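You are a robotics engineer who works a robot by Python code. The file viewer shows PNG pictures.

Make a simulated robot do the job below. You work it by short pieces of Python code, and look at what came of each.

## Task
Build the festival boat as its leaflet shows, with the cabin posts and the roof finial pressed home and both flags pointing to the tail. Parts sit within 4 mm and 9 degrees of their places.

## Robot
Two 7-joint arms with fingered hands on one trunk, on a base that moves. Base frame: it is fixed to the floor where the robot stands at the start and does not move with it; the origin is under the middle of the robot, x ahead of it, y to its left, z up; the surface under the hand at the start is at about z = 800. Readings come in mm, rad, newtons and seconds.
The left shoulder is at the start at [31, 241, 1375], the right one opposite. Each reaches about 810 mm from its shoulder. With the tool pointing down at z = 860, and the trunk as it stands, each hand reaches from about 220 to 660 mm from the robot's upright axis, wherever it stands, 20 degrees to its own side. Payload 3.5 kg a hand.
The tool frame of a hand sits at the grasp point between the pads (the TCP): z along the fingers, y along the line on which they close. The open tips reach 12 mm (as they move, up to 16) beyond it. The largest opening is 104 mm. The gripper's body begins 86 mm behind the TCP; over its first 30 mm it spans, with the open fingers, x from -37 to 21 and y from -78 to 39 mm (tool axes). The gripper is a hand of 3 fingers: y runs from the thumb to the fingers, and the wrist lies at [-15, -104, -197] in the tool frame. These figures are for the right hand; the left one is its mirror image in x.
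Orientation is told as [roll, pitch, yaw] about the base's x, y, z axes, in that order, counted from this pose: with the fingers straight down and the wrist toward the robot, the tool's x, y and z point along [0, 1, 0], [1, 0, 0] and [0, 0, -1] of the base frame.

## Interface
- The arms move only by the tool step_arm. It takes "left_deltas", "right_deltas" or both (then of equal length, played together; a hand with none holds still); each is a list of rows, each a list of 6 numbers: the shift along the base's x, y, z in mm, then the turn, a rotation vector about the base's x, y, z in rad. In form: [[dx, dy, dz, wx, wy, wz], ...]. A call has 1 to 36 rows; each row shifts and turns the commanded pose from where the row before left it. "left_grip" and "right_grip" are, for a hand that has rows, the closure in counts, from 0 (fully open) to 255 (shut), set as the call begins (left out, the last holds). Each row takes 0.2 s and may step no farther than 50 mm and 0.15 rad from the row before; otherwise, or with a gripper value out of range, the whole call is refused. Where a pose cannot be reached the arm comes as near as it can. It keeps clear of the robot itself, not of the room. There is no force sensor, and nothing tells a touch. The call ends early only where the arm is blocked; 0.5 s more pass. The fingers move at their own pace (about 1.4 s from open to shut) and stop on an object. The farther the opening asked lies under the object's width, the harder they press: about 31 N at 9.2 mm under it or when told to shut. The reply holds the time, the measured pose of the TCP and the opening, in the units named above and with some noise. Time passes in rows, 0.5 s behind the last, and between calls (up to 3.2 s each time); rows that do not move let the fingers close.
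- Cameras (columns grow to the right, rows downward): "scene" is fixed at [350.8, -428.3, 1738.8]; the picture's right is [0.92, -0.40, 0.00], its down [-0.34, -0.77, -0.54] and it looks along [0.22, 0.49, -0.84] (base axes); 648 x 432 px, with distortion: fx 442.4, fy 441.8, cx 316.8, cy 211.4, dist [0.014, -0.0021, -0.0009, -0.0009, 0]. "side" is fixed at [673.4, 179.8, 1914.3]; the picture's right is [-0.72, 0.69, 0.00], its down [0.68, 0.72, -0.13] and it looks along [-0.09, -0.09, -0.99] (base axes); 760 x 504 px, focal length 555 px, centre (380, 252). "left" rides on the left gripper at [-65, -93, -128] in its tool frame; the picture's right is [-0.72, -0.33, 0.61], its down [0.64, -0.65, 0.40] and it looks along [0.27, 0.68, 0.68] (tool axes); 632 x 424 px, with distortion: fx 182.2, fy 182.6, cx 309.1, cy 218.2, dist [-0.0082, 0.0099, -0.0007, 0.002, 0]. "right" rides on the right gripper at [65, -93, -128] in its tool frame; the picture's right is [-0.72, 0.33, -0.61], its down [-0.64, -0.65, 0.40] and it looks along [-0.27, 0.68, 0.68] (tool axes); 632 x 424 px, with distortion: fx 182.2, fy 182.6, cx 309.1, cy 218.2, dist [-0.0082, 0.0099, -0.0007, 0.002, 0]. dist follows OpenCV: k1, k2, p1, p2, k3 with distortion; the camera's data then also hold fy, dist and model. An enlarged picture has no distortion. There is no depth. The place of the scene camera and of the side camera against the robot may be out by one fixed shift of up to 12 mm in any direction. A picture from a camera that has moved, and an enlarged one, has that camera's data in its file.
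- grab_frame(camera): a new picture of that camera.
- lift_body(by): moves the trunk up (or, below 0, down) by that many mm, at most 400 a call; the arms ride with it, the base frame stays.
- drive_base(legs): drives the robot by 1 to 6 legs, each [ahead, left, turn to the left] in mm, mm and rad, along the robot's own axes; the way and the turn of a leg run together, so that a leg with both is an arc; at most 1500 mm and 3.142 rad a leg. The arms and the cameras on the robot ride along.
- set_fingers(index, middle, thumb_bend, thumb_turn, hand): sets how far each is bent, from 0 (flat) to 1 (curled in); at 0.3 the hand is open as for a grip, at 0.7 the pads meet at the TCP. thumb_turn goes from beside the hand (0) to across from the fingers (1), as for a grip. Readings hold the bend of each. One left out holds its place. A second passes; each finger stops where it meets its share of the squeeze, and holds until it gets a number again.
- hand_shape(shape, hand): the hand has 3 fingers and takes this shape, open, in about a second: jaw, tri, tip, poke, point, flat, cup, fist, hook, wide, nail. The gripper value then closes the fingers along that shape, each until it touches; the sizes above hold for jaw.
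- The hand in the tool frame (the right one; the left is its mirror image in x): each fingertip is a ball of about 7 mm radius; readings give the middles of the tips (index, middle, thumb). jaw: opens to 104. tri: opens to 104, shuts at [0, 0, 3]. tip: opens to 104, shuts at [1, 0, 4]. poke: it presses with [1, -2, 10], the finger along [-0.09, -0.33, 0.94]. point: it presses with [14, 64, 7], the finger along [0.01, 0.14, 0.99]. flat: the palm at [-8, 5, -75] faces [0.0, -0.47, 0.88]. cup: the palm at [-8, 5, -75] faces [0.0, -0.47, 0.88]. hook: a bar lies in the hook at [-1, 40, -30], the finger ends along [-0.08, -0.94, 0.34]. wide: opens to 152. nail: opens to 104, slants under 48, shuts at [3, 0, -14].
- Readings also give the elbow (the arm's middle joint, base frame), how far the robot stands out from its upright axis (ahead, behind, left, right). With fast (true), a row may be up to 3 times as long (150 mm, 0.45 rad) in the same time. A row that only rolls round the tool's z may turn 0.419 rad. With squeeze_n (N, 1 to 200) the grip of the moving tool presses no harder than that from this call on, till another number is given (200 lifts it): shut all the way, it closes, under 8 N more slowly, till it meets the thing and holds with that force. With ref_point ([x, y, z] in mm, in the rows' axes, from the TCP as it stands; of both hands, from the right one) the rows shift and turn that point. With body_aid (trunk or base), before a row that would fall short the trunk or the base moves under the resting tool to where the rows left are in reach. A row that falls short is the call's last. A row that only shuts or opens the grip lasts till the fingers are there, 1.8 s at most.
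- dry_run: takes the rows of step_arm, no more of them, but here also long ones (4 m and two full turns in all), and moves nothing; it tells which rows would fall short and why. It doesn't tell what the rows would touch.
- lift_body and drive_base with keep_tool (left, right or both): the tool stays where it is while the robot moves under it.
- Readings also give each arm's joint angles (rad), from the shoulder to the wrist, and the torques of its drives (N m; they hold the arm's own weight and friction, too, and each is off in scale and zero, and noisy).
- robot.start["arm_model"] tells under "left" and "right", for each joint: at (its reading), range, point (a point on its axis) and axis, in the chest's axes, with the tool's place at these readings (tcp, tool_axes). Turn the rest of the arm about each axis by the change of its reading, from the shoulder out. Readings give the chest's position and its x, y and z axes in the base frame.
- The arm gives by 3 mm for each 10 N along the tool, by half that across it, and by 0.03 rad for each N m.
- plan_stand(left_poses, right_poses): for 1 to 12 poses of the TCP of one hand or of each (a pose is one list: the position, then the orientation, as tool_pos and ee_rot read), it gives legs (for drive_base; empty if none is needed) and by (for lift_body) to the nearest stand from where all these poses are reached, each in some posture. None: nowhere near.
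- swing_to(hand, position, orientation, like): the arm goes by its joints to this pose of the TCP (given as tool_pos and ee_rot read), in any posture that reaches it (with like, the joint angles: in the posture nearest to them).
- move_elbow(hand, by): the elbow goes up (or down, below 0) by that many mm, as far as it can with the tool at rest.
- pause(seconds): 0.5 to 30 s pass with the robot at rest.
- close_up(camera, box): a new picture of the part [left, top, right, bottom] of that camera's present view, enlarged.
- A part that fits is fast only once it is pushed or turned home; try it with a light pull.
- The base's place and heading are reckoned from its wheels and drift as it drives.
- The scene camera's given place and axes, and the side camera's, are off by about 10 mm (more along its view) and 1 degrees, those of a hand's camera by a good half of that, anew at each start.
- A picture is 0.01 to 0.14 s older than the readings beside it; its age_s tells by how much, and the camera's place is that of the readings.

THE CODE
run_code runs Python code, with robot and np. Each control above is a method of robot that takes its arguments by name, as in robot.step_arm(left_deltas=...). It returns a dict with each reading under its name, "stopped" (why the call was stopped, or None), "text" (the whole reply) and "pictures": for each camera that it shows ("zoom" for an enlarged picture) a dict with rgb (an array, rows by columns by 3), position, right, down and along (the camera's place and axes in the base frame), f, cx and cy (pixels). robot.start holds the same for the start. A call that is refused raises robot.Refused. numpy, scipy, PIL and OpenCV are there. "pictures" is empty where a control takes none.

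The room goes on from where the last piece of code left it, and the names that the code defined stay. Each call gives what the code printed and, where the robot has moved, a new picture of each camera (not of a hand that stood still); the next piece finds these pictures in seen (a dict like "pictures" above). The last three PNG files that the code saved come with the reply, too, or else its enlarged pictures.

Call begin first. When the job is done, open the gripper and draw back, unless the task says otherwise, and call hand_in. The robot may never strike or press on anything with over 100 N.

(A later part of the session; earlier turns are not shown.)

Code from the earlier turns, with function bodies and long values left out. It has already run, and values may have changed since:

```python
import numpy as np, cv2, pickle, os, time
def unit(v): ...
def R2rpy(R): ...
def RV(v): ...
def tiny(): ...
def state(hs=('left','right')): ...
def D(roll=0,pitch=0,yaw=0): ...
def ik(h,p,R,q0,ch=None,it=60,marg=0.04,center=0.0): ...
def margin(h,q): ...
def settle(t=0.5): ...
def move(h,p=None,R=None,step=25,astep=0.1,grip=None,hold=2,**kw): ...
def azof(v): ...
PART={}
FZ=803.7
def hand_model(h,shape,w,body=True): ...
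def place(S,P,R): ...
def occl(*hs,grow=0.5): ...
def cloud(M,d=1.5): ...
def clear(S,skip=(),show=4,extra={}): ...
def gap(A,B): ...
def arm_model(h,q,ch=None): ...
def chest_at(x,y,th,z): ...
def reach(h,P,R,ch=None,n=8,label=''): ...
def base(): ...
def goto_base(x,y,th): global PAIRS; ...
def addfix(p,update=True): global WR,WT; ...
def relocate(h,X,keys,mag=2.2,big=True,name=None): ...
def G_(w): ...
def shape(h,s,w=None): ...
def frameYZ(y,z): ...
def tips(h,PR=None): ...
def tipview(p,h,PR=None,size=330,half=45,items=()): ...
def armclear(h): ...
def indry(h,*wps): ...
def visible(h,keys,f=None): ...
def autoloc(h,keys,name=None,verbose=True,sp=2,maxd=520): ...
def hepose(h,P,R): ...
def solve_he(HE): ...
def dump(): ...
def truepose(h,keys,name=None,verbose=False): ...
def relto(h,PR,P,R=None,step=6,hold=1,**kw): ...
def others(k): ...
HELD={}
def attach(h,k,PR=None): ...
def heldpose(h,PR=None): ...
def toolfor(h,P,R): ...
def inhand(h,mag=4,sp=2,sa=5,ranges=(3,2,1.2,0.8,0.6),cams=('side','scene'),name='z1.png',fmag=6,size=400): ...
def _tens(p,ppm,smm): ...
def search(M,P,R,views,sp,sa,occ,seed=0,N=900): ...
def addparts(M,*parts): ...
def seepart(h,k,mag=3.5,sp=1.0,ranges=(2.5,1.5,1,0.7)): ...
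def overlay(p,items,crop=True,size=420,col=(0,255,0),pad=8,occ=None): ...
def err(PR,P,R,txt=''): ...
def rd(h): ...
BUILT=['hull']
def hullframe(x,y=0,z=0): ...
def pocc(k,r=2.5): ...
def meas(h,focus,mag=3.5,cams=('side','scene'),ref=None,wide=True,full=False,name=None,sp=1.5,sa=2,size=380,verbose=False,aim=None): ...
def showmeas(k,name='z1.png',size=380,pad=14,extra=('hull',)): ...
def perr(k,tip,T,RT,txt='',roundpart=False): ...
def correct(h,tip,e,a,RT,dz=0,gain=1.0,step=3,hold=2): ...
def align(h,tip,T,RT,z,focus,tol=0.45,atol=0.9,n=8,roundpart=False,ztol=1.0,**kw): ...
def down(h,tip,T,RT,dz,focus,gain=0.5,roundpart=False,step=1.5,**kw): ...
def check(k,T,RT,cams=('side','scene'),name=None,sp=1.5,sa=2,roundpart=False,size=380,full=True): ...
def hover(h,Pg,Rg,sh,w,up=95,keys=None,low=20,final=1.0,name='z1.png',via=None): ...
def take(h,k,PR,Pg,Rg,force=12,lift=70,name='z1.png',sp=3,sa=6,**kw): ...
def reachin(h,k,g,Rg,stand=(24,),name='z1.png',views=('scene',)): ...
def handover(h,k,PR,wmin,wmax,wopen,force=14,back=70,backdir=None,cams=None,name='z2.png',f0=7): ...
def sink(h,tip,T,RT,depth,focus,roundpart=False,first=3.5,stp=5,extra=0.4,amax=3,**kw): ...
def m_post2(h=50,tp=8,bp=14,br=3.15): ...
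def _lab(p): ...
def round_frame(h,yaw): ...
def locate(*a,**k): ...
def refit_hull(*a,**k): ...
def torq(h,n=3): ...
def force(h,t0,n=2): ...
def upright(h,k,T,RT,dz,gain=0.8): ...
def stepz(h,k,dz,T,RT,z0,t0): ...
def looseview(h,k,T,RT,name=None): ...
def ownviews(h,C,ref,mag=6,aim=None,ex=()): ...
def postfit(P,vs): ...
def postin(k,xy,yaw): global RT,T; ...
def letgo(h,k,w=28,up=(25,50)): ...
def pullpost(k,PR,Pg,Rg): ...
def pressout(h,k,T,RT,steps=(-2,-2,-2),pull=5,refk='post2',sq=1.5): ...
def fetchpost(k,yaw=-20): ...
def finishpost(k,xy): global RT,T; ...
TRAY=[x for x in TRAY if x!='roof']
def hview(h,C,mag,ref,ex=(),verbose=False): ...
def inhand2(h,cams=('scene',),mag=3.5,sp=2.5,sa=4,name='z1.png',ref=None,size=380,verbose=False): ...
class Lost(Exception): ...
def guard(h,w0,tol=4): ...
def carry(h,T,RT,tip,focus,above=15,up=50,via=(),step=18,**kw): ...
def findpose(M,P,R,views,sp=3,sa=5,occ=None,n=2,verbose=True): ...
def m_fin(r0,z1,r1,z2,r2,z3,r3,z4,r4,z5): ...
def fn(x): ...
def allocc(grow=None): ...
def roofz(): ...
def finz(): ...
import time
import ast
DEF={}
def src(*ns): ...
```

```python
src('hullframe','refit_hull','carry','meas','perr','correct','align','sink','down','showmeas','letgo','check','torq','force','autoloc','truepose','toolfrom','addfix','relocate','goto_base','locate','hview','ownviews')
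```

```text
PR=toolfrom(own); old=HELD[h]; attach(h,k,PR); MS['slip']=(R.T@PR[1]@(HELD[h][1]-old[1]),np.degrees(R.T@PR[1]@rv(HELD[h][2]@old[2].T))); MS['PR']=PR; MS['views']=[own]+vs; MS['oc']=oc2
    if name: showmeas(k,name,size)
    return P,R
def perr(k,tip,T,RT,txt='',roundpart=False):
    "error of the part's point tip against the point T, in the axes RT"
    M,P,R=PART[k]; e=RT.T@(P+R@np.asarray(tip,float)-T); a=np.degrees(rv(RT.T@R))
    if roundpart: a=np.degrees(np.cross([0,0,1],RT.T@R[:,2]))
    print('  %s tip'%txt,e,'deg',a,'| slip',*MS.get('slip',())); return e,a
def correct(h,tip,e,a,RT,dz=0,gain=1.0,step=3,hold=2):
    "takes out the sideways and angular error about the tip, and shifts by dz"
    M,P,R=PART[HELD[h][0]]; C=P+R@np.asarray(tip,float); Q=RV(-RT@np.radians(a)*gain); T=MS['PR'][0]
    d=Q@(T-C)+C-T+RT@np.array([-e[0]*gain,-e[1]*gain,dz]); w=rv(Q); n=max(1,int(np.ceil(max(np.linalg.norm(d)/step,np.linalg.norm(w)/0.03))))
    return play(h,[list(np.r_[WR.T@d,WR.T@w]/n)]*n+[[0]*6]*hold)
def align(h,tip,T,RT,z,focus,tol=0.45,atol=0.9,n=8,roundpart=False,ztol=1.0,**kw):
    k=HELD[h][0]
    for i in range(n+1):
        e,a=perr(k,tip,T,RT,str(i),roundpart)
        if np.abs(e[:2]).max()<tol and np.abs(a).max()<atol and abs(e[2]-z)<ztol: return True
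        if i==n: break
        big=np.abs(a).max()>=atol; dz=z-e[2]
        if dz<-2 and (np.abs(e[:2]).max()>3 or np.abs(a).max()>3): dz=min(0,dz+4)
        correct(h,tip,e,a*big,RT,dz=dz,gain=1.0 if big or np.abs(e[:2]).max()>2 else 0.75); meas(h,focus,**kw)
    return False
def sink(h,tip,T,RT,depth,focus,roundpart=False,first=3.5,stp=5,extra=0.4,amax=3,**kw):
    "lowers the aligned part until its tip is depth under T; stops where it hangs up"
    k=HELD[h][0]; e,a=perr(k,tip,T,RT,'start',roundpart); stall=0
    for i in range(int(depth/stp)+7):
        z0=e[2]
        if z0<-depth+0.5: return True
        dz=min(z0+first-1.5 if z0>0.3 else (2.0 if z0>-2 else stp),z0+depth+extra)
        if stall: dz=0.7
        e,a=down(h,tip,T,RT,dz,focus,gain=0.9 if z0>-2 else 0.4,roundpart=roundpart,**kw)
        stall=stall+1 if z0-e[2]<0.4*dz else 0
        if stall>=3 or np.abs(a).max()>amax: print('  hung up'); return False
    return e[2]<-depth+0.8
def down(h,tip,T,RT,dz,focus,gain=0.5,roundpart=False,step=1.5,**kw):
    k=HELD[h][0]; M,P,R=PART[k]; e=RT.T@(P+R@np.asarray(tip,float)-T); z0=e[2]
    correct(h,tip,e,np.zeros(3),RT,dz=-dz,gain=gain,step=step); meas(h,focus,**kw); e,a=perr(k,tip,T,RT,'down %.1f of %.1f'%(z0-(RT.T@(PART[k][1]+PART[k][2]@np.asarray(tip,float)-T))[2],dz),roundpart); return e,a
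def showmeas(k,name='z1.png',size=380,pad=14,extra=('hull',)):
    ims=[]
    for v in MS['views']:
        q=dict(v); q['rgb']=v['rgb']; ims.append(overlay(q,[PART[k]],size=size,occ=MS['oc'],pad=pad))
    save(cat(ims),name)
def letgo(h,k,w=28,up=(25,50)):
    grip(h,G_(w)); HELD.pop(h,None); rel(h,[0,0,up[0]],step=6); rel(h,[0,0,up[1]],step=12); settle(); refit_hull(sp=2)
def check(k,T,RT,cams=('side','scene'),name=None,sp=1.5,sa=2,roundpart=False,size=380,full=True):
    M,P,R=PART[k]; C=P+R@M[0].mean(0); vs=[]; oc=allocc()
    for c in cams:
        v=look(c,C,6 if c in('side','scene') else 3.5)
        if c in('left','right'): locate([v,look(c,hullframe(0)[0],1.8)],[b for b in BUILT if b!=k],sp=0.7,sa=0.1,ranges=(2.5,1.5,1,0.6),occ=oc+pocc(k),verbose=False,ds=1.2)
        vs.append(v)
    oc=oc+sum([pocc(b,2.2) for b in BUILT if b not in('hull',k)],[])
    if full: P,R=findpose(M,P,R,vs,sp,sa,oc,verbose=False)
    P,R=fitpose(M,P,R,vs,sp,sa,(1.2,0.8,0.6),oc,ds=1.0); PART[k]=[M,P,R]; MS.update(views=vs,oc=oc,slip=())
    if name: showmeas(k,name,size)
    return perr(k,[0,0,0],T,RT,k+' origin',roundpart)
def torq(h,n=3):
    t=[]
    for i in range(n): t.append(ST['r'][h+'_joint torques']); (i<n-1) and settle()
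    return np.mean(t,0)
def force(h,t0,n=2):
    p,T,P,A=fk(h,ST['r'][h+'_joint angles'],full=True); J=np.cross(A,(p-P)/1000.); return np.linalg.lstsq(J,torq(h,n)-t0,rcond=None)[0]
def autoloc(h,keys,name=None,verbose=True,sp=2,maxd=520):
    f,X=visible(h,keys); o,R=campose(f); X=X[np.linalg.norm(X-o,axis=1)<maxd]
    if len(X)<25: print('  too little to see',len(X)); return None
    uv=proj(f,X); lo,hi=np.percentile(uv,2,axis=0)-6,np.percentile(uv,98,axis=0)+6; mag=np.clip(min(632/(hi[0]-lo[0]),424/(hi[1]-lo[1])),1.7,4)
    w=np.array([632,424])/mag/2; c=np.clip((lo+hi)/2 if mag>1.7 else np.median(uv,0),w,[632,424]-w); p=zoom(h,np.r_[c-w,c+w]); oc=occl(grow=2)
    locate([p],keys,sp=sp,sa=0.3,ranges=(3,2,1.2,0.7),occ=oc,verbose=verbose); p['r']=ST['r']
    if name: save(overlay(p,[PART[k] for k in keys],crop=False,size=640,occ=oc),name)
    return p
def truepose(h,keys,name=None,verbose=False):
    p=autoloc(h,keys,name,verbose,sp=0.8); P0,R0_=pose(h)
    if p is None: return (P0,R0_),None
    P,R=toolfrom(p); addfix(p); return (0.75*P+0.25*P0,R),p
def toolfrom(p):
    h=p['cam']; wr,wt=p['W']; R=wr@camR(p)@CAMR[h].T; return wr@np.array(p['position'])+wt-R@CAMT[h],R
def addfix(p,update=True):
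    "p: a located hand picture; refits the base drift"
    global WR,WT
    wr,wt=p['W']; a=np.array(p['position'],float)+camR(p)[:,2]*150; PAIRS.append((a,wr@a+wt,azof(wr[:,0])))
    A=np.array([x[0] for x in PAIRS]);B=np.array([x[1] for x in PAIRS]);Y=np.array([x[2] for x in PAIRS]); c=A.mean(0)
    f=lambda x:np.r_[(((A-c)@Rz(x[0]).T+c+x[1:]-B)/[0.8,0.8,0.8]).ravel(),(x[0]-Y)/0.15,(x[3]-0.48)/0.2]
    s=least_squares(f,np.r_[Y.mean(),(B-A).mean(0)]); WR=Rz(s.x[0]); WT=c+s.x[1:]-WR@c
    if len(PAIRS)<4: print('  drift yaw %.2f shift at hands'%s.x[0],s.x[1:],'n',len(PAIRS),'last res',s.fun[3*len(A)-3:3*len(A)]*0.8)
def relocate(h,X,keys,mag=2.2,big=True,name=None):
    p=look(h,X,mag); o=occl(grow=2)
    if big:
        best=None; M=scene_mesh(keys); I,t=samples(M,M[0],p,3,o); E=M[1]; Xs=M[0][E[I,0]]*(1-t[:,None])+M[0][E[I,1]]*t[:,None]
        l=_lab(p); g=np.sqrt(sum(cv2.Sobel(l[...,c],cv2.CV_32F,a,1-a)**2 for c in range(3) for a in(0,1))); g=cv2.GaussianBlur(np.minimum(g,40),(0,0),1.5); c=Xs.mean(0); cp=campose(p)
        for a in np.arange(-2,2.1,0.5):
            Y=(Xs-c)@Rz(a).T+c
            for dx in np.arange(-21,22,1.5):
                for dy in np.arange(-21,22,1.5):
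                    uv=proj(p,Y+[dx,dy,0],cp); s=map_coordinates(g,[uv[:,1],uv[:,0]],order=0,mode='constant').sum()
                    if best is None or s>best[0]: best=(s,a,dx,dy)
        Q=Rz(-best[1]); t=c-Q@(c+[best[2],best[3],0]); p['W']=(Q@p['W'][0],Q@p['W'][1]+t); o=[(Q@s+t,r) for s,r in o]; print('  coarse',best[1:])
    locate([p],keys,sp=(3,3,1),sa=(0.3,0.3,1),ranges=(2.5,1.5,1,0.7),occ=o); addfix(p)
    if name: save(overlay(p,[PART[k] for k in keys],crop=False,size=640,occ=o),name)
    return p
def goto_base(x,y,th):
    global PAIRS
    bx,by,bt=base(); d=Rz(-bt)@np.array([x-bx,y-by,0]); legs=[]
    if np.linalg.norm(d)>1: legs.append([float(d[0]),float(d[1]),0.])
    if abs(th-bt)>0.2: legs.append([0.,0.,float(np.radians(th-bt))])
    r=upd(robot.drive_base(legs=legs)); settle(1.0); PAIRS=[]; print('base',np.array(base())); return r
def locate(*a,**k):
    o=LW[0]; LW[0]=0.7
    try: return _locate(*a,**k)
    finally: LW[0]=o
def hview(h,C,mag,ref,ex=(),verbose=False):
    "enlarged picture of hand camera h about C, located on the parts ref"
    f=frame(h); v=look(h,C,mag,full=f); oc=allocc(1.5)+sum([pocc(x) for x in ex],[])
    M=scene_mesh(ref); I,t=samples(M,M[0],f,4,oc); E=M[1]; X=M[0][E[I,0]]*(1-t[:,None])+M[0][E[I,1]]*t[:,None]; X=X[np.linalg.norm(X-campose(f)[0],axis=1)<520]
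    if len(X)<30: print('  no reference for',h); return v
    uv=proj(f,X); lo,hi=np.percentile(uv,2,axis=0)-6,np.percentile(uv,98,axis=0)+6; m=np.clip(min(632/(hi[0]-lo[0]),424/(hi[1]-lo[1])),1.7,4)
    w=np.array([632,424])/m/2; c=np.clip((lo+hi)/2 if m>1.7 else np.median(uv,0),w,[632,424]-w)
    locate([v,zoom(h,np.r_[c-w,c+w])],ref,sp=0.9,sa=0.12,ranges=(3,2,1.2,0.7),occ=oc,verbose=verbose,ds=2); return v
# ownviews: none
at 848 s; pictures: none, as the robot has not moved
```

```python
src('hullframe','refit_hull','carry','guard','meas','pocc','allocc','inhand','seepart','err','m_rail','m_mast','m_flag','m_sail','m_hull','findpose','fitpose','overlay','tipview')
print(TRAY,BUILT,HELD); state()
a=robot.grab_frame(camera='side')['pictures']['side']['rgb']; b=robot.grab_frame(camera='scene')['pictures']['scene']['rgb']
from PIL import Image
Image.fromarray(a).resize((1520,1008),Image.LANCZOS).save('z1.png'); Image.fromarray(b).resize((1296,864),Image.LANCZOS).save('z2.png')
```

```text
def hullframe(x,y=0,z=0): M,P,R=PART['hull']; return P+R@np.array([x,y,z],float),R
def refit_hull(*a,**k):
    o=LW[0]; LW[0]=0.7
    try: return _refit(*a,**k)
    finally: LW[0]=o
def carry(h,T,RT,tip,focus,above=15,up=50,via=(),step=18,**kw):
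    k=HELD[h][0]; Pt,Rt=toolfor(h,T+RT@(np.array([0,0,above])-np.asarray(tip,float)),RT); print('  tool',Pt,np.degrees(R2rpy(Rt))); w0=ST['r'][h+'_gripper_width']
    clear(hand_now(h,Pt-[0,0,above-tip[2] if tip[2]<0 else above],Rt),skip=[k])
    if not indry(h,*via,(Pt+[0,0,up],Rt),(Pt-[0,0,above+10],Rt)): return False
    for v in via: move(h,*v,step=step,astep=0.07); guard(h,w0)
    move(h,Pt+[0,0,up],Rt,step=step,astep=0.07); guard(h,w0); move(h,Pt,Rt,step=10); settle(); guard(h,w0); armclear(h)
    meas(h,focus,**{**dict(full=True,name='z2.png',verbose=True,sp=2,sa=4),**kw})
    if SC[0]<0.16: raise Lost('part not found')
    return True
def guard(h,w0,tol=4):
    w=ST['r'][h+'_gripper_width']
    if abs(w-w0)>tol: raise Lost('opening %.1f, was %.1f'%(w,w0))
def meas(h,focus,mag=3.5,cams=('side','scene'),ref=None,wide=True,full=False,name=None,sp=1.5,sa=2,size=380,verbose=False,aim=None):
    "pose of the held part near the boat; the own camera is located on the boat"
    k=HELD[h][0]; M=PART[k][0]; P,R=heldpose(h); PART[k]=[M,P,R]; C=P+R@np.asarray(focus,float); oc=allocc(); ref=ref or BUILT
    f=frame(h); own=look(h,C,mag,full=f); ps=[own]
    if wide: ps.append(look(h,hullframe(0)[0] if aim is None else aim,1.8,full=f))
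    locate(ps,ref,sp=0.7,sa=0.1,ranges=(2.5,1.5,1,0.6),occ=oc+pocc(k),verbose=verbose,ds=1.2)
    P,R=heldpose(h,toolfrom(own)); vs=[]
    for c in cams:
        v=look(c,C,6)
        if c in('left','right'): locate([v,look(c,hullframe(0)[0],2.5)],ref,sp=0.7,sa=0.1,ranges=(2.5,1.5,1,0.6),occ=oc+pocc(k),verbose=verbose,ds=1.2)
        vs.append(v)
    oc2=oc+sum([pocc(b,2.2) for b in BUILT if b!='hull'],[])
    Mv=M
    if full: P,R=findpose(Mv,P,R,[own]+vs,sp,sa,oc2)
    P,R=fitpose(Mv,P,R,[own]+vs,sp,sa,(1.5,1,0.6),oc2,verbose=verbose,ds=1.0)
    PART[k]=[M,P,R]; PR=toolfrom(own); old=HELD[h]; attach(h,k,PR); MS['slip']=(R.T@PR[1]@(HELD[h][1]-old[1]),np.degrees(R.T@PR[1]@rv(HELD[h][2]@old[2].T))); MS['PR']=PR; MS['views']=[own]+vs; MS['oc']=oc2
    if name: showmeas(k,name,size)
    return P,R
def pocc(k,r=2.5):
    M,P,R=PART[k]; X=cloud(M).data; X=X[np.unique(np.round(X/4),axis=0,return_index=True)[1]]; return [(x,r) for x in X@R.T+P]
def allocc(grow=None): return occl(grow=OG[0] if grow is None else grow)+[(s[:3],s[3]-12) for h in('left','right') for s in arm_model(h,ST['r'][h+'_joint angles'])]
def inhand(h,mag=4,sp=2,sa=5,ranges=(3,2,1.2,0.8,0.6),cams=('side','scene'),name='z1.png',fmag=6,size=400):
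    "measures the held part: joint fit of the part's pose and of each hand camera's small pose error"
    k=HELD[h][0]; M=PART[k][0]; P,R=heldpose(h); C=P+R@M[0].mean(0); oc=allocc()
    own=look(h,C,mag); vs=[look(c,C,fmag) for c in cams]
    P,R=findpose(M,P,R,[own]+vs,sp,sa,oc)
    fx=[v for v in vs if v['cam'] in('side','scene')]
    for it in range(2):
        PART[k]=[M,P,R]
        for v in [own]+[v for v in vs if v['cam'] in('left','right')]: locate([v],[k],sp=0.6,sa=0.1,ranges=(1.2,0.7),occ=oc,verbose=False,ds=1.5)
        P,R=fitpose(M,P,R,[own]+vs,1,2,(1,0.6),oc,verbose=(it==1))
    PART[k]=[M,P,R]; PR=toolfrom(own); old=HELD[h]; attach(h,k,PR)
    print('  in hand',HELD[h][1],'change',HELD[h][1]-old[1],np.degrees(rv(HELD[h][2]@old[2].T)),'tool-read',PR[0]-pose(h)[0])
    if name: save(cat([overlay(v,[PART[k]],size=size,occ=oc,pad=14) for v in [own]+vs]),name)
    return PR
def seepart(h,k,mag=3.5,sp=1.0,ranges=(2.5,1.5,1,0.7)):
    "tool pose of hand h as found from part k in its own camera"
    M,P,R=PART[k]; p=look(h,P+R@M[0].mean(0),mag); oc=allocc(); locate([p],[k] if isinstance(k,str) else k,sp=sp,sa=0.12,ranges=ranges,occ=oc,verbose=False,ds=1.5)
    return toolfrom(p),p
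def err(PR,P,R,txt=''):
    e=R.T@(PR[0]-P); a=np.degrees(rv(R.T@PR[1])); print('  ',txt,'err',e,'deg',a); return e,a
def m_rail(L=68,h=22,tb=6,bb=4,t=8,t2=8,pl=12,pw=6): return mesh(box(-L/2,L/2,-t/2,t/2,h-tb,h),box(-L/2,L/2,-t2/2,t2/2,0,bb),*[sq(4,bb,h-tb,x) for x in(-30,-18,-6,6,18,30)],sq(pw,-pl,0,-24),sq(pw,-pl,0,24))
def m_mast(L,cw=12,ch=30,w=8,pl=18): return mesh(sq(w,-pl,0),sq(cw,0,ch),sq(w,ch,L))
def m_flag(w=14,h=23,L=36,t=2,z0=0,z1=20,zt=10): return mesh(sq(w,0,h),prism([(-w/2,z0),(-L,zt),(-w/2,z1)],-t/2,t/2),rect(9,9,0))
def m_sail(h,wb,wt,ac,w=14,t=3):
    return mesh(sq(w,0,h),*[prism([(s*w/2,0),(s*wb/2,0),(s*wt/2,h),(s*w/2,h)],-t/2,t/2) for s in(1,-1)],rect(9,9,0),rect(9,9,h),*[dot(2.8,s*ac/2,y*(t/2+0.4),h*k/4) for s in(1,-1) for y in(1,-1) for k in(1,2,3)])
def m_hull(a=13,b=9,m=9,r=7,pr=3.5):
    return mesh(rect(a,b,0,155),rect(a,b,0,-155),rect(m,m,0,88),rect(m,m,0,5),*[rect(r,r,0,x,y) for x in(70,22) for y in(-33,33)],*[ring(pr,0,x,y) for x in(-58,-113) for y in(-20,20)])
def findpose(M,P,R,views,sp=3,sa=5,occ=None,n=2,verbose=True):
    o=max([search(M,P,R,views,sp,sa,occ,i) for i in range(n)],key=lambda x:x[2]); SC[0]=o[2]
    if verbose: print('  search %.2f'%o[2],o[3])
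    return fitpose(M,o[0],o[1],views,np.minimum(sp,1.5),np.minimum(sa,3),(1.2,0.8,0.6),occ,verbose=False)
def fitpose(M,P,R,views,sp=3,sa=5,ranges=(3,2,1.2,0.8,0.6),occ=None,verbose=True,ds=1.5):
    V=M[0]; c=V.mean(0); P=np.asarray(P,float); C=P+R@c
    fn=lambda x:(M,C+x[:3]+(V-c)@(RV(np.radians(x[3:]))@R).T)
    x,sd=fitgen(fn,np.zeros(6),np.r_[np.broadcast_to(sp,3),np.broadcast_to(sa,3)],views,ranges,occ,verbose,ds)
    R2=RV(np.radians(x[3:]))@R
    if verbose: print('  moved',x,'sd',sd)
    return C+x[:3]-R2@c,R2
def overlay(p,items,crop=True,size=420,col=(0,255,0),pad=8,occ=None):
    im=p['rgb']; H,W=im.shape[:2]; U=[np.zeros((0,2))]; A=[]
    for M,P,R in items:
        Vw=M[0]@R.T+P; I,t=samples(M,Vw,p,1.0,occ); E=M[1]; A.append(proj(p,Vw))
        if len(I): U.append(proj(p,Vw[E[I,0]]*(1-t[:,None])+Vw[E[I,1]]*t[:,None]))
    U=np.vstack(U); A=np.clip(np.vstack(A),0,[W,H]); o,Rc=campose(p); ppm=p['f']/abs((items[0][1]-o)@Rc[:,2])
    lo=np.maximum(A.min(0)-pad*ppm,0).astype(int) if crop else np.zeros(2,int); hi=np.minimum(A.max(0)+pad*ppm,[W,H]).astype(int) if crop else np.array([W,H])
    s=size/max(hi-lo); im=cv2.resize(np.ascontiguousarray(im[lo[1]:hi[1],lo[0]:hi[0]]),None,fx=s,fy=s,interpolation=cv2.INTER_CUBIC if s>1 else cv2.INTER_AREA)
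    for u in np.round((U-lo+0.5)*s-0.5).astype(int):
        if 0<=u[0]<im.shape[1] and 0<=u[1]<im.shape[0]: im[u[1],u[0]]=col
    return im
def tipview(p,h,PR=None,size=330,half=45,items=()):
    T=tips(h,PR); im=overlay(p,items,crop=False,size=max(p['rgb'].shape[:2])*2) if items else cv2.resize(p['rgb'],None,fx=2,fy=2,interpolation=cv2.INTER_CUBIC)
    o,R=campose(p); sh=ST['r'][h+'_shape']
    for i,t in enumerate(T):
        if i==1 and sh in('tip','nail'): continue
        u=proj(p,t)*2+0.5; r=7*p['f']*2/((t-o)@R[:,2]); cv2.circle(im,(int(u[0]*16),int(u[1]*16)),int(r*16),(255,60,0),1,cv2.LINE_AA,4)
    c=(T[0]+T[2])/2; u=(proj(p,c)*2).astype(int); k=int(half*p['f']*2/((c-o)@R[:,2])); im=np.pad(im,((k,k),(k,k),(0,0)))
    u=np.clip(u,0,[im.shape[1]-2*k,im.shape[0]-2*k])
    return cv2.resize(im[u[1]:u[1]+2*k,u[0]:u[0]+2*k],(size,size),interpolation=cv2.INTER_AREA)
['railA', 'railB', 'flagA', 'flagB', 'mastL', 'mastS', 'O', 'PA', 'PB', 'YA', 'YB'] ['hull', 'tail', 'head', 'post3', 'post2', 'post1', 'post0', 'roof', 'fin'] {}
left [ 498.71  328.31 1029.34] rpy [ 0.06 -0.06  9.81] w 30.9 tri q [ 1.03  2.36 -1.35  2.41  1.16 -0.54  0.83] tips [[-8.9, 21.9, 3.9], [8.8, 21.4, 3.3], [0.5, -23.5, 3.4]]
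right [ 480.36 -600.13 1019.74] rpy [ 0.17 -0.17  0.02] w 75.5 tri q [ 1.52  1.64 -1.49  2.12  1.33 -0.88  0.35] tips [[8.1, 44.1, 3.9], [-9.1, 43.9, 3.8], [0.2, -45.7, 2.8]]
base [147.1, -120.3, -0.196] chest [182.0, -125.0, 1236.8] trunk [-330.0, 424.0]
at 848 s; pictures: z1.png, z2.png
```

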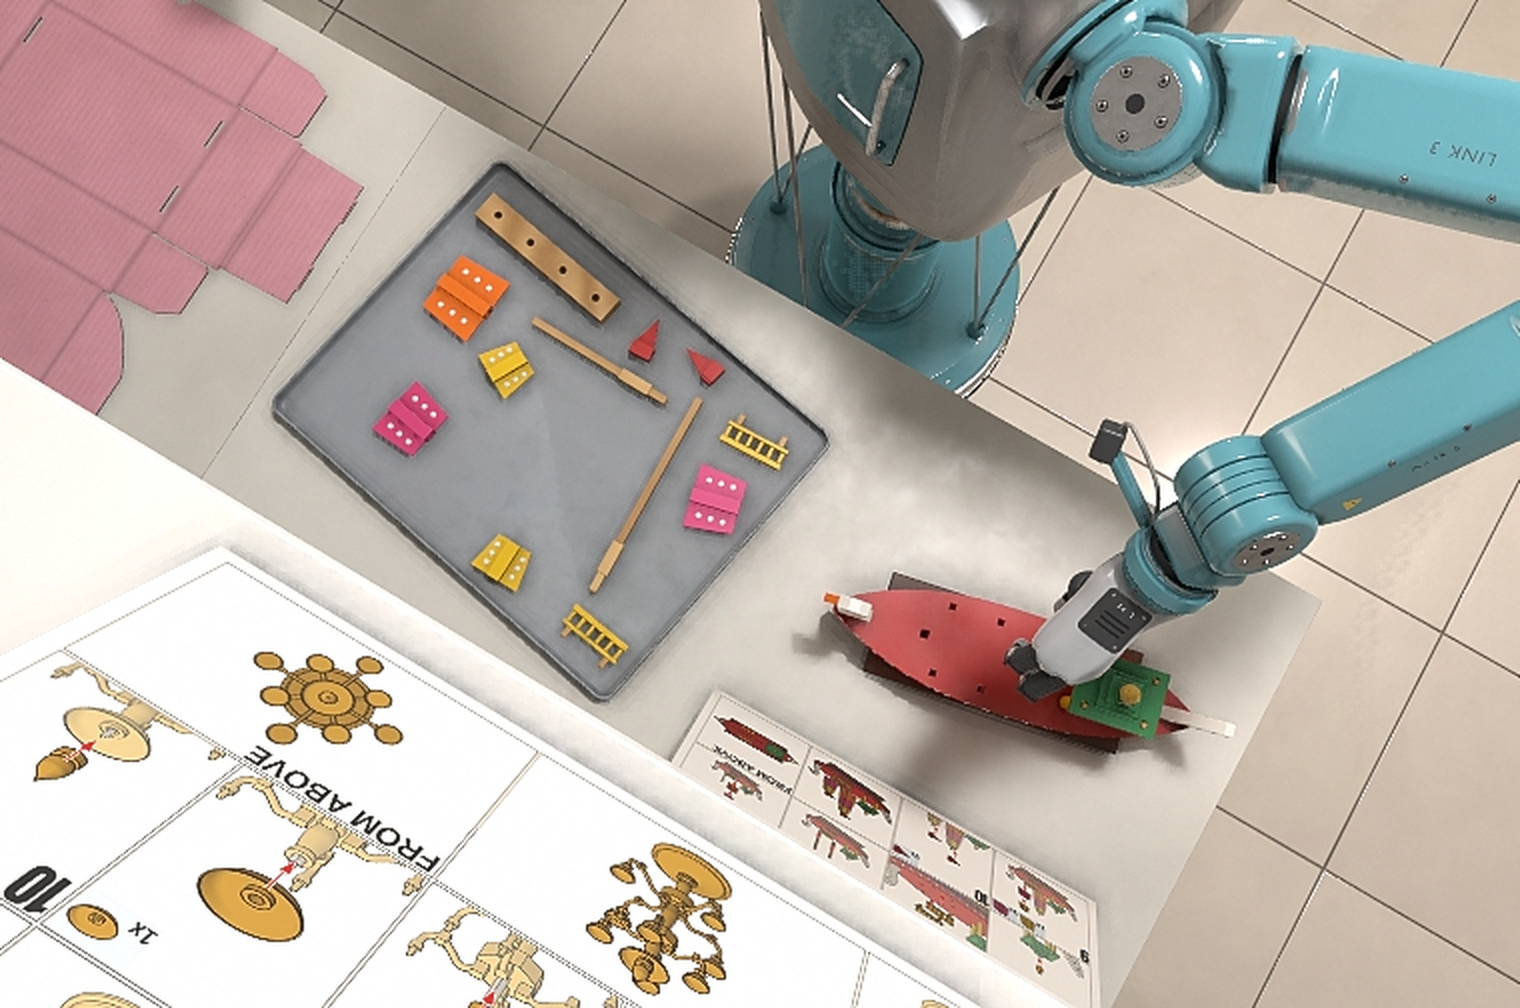

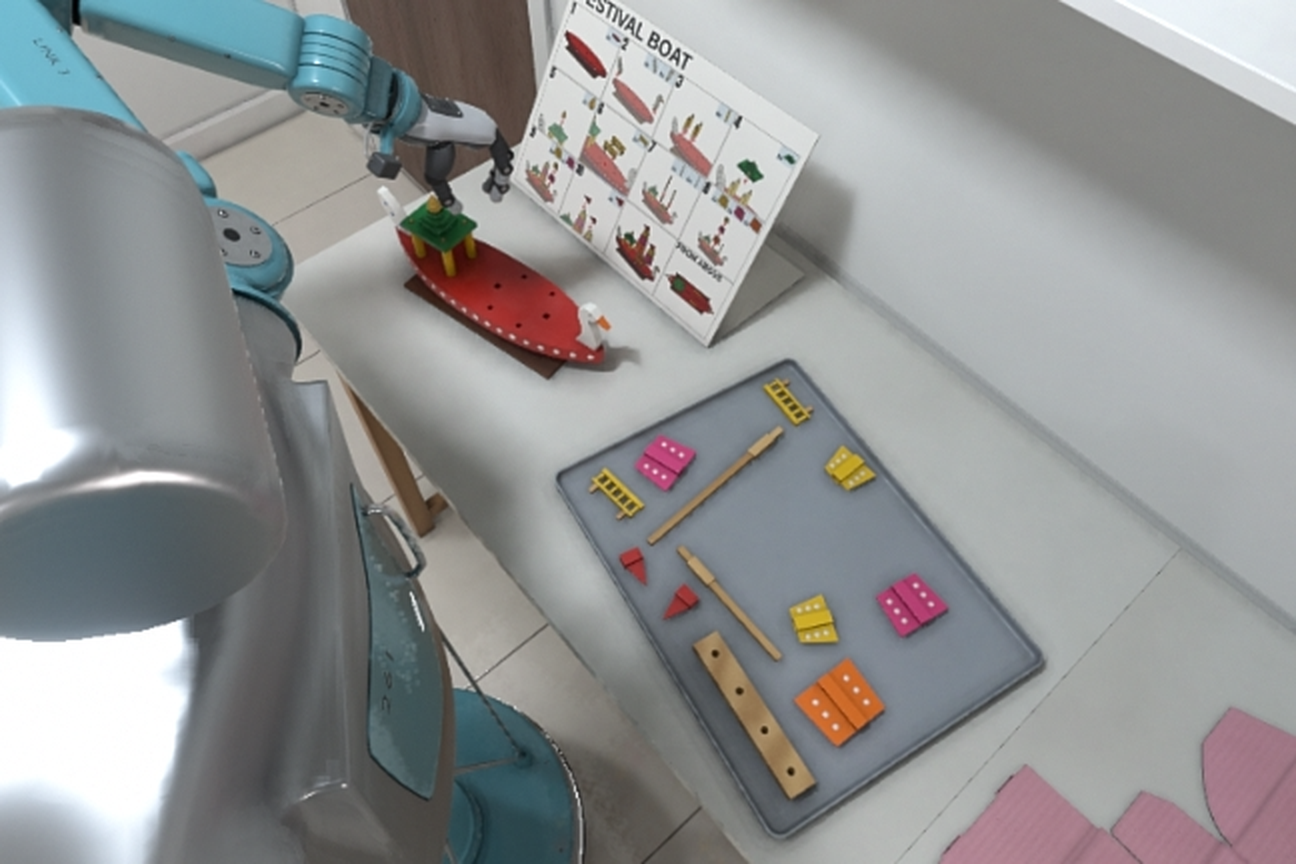

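```python
src('fk','ik','margin','ik_all','arm_model','play','rows_for','upd')
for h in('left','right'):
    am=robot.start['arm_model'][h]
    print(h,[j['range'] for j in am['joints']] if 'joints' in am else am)
```

```text
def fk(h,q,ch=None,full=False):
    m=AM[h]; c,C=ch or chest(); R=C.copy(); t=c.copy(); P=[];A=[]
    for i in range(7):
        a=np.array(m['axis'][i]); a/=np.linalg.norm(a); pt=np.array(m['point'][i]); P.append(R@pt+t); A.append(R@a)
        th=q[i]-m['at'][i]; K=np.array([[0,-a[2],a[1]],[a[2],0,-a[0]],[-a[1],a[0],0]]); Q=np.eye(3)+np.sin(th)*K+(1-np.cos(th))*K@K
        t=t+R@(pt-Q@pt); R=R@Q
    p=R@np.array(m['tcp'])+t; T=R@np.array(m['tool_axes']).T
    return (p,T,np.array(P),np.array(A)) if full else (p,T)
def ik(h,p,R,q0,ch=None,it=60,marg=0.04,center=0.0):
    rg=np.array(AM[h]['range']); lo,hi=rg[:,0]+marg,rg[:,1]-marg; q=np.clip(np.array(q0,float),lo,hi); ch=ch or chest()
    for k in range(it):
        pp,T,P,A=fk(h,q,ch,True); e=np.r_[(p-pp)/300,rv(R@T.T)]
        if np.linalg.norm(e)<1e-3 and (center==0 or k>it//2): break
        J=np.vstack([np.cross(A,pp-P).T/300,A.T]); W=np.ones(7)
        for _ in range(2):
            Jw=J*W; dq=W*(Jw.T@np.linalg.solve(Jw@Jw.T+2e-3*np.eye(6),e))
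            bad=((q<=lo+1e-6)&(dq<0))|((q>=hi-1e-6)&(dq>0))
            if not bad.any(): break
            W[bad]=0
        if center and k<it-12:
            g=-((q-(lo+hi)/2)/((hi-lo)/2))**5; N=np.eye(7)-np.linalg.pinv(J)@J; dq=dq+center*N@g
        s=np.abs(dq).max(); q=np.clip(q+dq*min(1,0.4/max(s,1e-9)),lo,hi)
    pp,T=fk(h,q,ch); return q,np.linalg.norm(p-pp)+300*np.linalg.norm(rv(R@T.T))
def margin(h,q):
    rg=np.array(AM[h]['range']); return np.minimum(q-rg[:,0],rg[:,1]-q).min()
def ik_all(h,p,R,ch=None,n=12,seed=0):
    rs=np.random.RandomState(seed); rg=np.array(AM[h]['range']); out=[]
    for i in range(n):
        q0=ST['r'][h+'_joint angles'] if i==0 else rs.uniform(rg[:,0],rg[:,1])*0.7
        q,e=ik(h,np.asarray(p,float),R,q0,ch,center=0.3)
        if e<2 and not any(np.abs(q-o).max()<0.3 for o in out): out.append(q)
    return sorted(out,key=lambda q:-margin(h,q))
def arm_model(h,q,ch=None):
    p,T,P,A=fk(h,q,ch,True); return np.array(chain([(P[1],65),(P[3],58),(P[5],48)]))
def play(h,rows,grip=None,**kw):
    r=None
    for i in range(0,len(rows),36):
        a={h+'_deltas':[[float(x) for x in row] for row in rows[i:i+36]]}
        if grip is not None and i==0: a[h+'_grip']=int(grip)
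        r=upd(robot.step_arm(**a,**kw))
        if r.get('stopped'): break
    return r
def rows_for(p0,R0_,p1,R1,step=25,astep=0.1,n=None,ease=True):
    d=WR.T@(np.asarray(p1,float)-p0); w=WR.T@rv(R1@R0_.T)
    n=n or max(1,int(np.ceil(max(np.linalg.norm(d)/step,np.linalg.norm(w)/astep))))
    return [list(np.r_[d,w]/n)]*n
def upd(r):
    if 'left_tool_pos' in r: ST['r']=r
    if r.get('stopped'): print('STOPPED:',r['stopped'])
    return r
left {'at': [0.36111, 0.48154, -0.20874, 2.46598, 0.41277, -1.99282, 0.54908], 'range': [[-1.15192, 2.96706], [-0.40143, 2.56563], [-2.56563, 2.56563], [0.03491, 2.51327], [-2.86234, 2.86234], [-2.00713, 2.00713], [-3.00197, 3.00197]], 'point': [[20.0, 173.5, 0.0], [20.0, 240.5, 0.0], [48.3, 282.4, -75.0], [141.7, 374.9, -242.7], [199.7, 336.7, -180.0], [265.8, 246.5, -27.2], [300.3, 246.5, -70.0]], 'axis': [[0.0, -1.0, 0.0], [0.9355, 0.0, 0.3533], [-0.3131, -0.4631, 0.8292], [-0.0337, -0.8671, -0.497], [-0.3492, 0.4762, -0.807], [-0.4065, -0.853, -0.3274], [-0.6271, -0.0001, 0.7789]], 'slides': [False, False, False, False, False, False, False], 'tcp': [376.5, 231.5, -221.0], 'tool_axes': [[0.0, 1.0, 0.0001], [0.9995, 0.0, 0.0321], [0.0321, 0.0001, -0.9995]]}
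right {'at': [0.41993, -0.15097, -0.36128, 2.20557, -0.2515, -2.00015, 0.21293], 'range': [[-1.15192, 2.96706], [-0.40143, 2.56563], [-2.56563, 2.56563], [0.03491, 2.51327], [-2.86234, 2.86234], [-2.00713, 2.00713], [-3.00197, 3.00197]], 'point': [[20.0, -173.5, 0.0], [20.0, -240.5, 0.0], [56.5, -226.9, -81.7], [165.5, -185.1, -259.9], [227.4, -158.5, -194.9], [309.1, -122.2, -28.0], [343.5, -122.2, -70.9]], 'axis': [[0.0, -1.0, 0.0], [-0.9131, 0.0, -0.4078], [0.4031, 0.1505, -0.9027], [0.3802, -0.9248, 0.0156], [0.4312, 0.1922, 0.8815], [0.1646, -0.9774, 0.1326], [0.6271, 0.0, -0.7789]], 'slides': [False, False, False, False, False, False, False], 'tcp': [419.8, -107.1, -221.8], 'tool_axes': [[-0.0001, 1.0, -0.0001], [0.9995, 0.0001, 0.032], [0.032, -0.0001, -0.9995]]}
at 848 s; pictures: none, as the robot has not moved
```

```python
s33='''
from scipy.spatial.transform import Rotation as Rot
QN={'right':np.array([1.0,1.2,-1.0,2.0,1.0,-0.9,0.3]),'left':np.array([1.0,1.2,-1.0,2.0,1.0,-0.9,0.3])}
def bothplan(gA,RA,gB,RB,Xs,ch,N=400,seed=0,hA='right',hB='left',near=None,top=8,zmin=870):
    rs=np.random.RandomState(seed); out=[]; c,C=ch
    for i in range(N):
        R=Rot.random(random_state=rs).as_matrix() if near is None else RV(rs.randn(3)*near[1])@near[0]
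        X=np.asarray(Xs[rs.randint(len(Xs))],float); ok=True; res=[]
        for h,g,Rg in((hA,gA,RA),(hB,gB,RB)):
            P=X+R@g; T=R@Rg; sg=1 if h=='left' else -1; w=P+T@[15*sg,-104,-197]; sh=c+C@[20,240*sg,0]
            if w[2]<zmin or not 260<np.linalg.norm(w-sh)<560 or (w-P)@unit(sh-P)<20: ok=False;break
            res.append((h,P,T))
        if not ok: continue
        qs=[]
        for h,P,T in res:
            q,e=ik(h,P,T,QN[h],ch,it=40,center=0.3)
            if e>2: break
            qs.append(q)
        if len(qs)<2: continue
        ag=gap(arm_model(hA,qs[0],ch),arm_model(hB,qs[1],ch))
        out.append((min(margin(hA,qs[0]),margin(hB,qs[1])),ag,X,R,qs))
    out.sort(key=lambda x:-min(x[0],x[1]/100))
    for m,ag,X,R,qs in out[:top]:
        print('marg %.2f armgap %.0f'%(m,ag),X,'A rpy',np.round(np.degrees(R2rpy(R@RA))),'B rpy',np.round(np.degrees(R2rpy(R@RB))),'zA',(R@RA)[:,2],'zB',(R@RB)[:,2]); print('      ',qs[0],qs[1])
    return out
'''
open('tb33.py','w').write(s33); exec(s33)
RA_I=frameYZ([0,0,1],[0,-1,0]); RA_T=frameYZ([0,0,-1],[0,-1,0]); RB_=frameYZ([0,-1,0],[0,0,-1])
print(RA_I,RB_)
def railA_g(x,RA): return np.array([x,3,11.])-RA@[2.3,0,-14]
for nm,RA in(('I',RA_I),('T',RA_T)):
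  for xa,xb in((-10,21),(-12,22),(-12,23),(10,-21),(12,-23)):
    gA=railA_g(xa,RA); gB=np.array([xb,0,22.])
    print(nm,xa,xb,[round(gap(place(hand_model('right','nail',wa),gA,RA),place(hand_model('left','tri',wb),gB,RB_)),1) for wa,wb in((22,20),(22,8),(32,8))])
CH20=chest_at(130,-70,20,1236)
t=time.time(); oI=bothplan(railA_g(-12,RA_I),RA_I,np.array([22,0,22.]),RB_,[(590,10,960),(590,60,1000),(560,80,980),(620,60,960)],CH20,N=4000); print(time.time()-t,len(oI))
```

```text
[[ 1.  0.  0.]
 [ 0.  0. -1.]
 [-0.  1.  0.]] [[ 1.  0.  0.]
 [ 0. -1.  0.]
 [ 0.  0. -1.]]
I -10 21 [np.float64(3.8), np.float64(4.0), np.float64(3.8)]
I -12 22 [np.float64(6.8), np.float64(7.0), np.float64(6.8)]
I -12 23 [np.float64(7.8), np.float64(7.9), np.float64(7.8)]
I 10 -21 [np.float64(-4.6), np.float64(-4.2), np.float64(-4.2)]
I 12 -23 [np.float64(-0.6), np.float64(-0.4), np.float64(-0.4)]
T -10 21 [np.float64(5.0), np.float64(7.3), np.float64(7.3)]
T -12 22 [np.float64(7.6), np.float64(8.8), np.float64(8.8)]
T -12 23 [np.float64(8.6), np.float64(9.3), np.float64(9.3)]
T 10 -21 [np.float64(9.7), np.float64(9.7), np.float64(9.7)]
T 12 -23 [np.float64(11.9), np.float64(11.9), np.float64(11.9)]
marg 0.80 armgap 234 [620.  60. 960.] A rpy [-112.   -8.  123.] B rpy [-81. -21.  30.] zA [0.81 0.46 0.37] zB [ 0.54 -0.83 -0.14]
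       [ 0.77  0.62 -1.49  1.61 -2.03 -0.81  1.13] [ 0.44  0.4  -0.88  1.54  0.68  0.2   1.02]
marg 0.76 armgap 234 [590.  10. 960.] A rpy [-109.  -37.  100.] B rpy [-51. -15.  -2.] zA [ 0.97 -0.03  0.26] zB [ 0.13 -0.79 -0.6 ]
       [ 0.45  0.45 -1.31  1.65 -1.89 -1.25  0.98] [ 0.8   0.51 -1.07  1.73  1.1  -0.44  0.66]
marg 0.74 armgap 234 [620.  60. 960.] A rpy [-21.  15. 124.] B rpy [-125.   64.    2.] zA [ 0.43  0.01 -0.9 ] zB [ 0.55 -0.8   0.25]
       [ 1.33  0.42 -1.32  1.57  1.3  -1.16 -0.89] [ 0.37  0.34 -0.64  1.76  1.07 -0.67  2.08]
marg 0.73 armgap 234 [620.  60. 960.] A rpy [-99.  -9. 121.] B rpy [-81.  -9.  30.] zA [0.86 0.49 0.16] zB [ 0.51 -0.85 -0.16]
       [ 0.66  0.66 -1.28  1.78 -1.84 -0.5   1.03] [ 0.37  0.37 -0.76  1.65  0.57 -0.06  1.23]
marg 0.72 armgap 233 [620.  60. 960.] A rpy [-73. -52.  77.] B rpy [-37.  10.   1.] zA [ 0.98  0.01 -0.18] zB [-0.14 -0.6  -0.79]
       [ 0.47  0.31 -1.18  1.72 -1.48 -1.13  1.06] [ 1.1   0.4  -1.06  1.52  1.17 -1.05  0.84]
marg 0.71 armgap 234 [620.  60. 960.] A rpy [-29.  25. 129.] B rpy [-133.   53.    3.] zA [ 0.61  0.03 -0.79] zB [ 0.57 -0.71  0.41]
       [ 1.35  0.41 -1.39  1.68  1.12 -1.18 -0.91] [ 0.3   0.31 -0.71  1.67  1.24 -0.29  1.79]
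marg 0.70 armgap 223 [620.  60. 960.] A rpy [-75. -33.  75.] B rpy [-56.  13.  -6.] zA [ 0.97 -0.11 -0.22] zB [-0.21 -0.81 -0.54]
       [ 0.57  0.32 -1.24  1.82 -1.16 -1.18  0.57] [ 0.98  0.35 -0.91  1.28  1.57 -0.99  0.46]
marg 0.69 armgap 234 [ 590.   60. 1000.] A rpy [-18.  -2. 105.] B rpy [-84.  72.  20.] zA [ 0.29  0.11 -0.95] zB [ 0.26 -0.97 -0.03]
       [ 1.26  0.55 -1.2   1.82  1.2  -1.05 -0.4 ] [ 0.78  0.55 -0.84  1.81  1.37 -1.05  2.13]
25.85540795326233 388
at 848 s; pictures: none, as the robot has not moved
```

```python
goto_base(130,-70,20); state()
M,P,R=PART['railA']
print(M[0].min(0),M[0].max(0)); print(P,R)
move('right',[600,-120,960],D(0,0,20)); settle(); armclear('right'); armclear('left')
p=relocate('right',[600,-80,805],TRAY,1.8,name='z1.png')
p=autoloc('left',BUILT,name='z2.png'); 
```

```text
base [126.04 -65.51  18.87]
left [ 206.43  496.   1031.24] rpy [ 0.17  0.   40.24] w 30.9 tri q [ 1.03  2.36 -1.35  2.41  1.16 -0.54  0.83] tips [[-8.9, 21.9, 3.9], [8.8, 21.4, 3.3], [0.5, -23.5, 3.4]]
right [ 661.52 -314.6  1017.94] rpy [ 0.06 -0.23 30.61] w 75.5 tri q [ 1.52  1.64 -1.49  2.12  1.33 -0.88  0.35] tips [[8.1, 44.1, 3.9], [-9.1, 43.9, 3.8], [0.2, -45.7, 2.8]]
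base [125.2, -67.0, 0.333] chest [163.5, -56.6, 1236.1] trunk [-331.0, 423.0]
[-33.94  -3.79 -11.86] [33.94  3.79 21.8 ]
[527.91  26.61 807.98] [[-0.32 -0.01  0.95]
 [ 0.95 -0.    0.32]
 [ 0.    1.    0.01]]
move off by [ 1.34 -0.77  3.04] deg 0.1
  arm right rack 290, rim 297 q [ 1.41  1.02 -1.57  2.35  0.67 -1.37  1.41] marg 0.16
  arm left roof 393, fin 394 q [ 1.02  2.37 -1.34  2.41  1.18 -0.53  0.82] marg 0.10
  coarse (np.float64(-0.5), np.float64(-1.5), np.float64(-4.5))
  fit right 1100/2088
  cam corr [ 0.79  0.34 -0.6   0.07  0.08 -0.1 ] sd [0.36 0.43 0.3  0.07 0.08 0.03]
  drift yaw 0.19 shift at hands [3.17 4.16 0.43] n 1 last res [0.   0.   0.76]
  fit left 583/835
  cam corr [-2.27  0.02  1.41 -0.22 -0.07  0.05] sd [0.67 0.83 0.75 0.1  0.12 0.11]
at 854 s; pictures: scene, right, left, side, z1.png, z2.png
```

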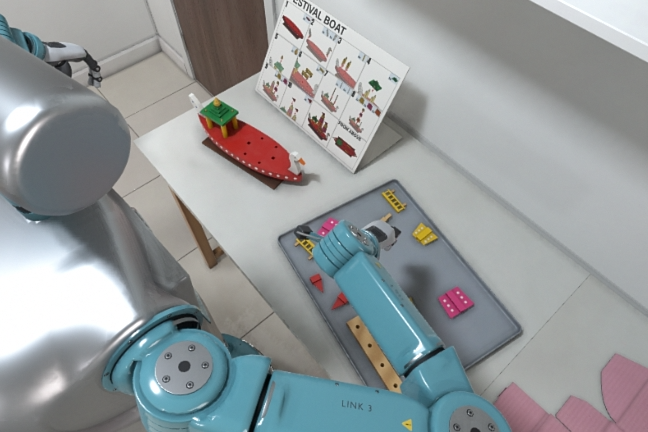

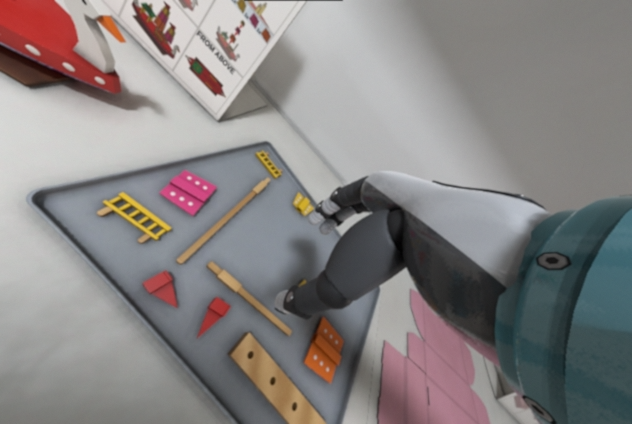

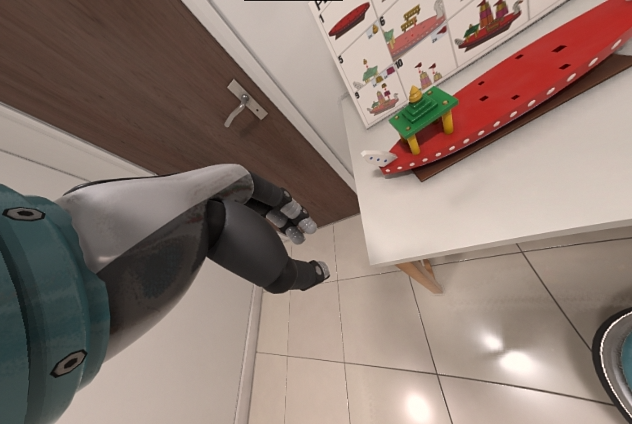

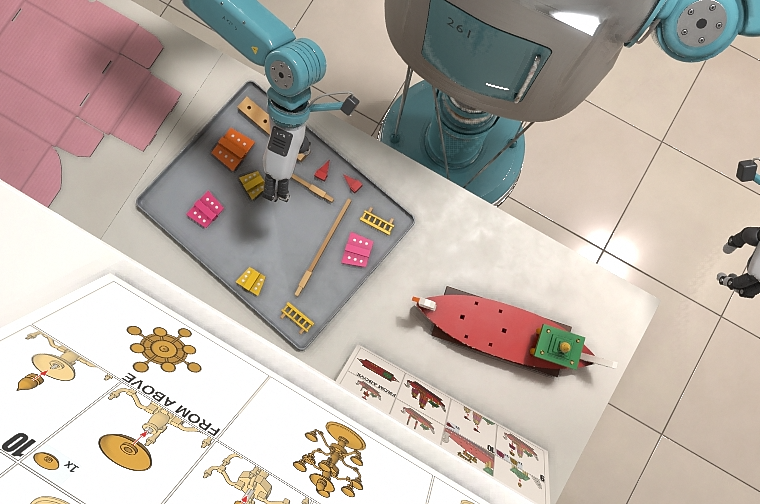

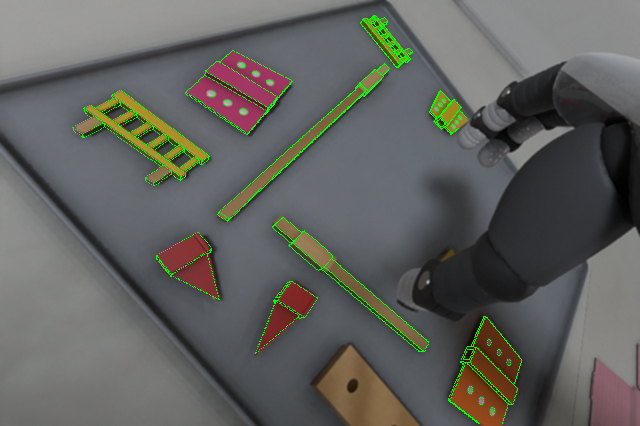

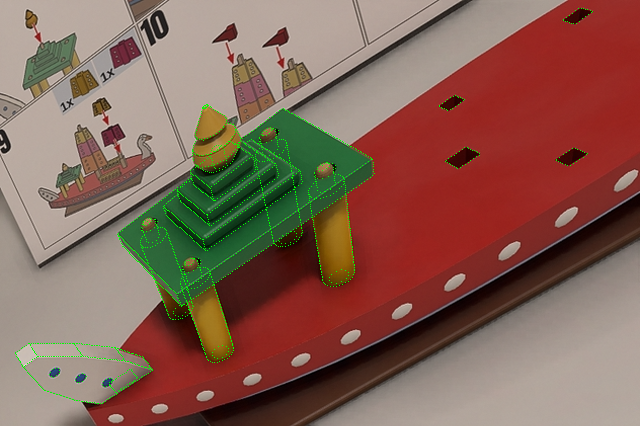

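```python
addfix(p); dump()
def railgrasp(k,x,RA):
    M,P,R=PART[k]; up=R[:,2]*np.sign(RA[2,1]); Rg=D(0,0,azof(up)); c=P+R@np.array([x,0,10.9]); c[2]=FZ+7
    return c-Rg@[2.3,0,-14],Rg
Pg,Rg=railgrasp('railA',-11,RA_I); print(Pg,np.degrees(R2rpy(Rg)))
reach('right',Pg,Rg); reach('right',[590,-30,910],D(-10,0,105))
PR=hover('right',Pg,Rg,'nail',33,up=95,low=22,final=4); rd('right')
```

```text
drift yaw 0.30 shift at hands [1.1  3.38 0.49] n 2 last res [ 0.58 -0.19 -1.04]
[542.45  17.43 796.7 ] [ 0.    0.   18.41]
 right marg 0.57 [ 0.29  0.19 -0.82  1.88 -0.22 -1.44  0.86] elbow [ 347. -285.  941.] n 3
 right marg 0.60 [ 1.24  0.85 -1.44  1.91  1.41 -0.83 -0.57] elbow [ 524. -404. 1142.] n 3
  clear PB -7.2, railA 1.8, table 3.4, rim 4.3
move off by [-2.92  1.9  -0.51] deg 0.4
  arm right rack 228, flagB 228 q [ 1.23  0.45 -1.66  2.09  0.44 -1.61  1.68] marg 0.40
move off by [ 2.4  -2.88 -1.81] deg 0.3
  drift yaw 0.30 shift at hands [1.12 3.74 0.48] n 3 last res [ 0.52 -0.24  0.3 ]
    err [ -2.16   0.89 -20.8 ] deg [ 0.25 -0.12  0.1 ]
    err [ 1.18 -0.72 -4.42] deg [-0.07  0.2   0.06]
  arm right rim 140, flagB 142 q [ 1.1   0.42 -1.77  1.89  0.26 -1.42  1.74] marg 0.58
  right w 33.7 [[2.6, 23.4, -13.9], [-8.6, -4.1, -47.2], [1.1, -25.0, -15.5]]
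at 864 s; pictures: scene, right, side, z1.png
```

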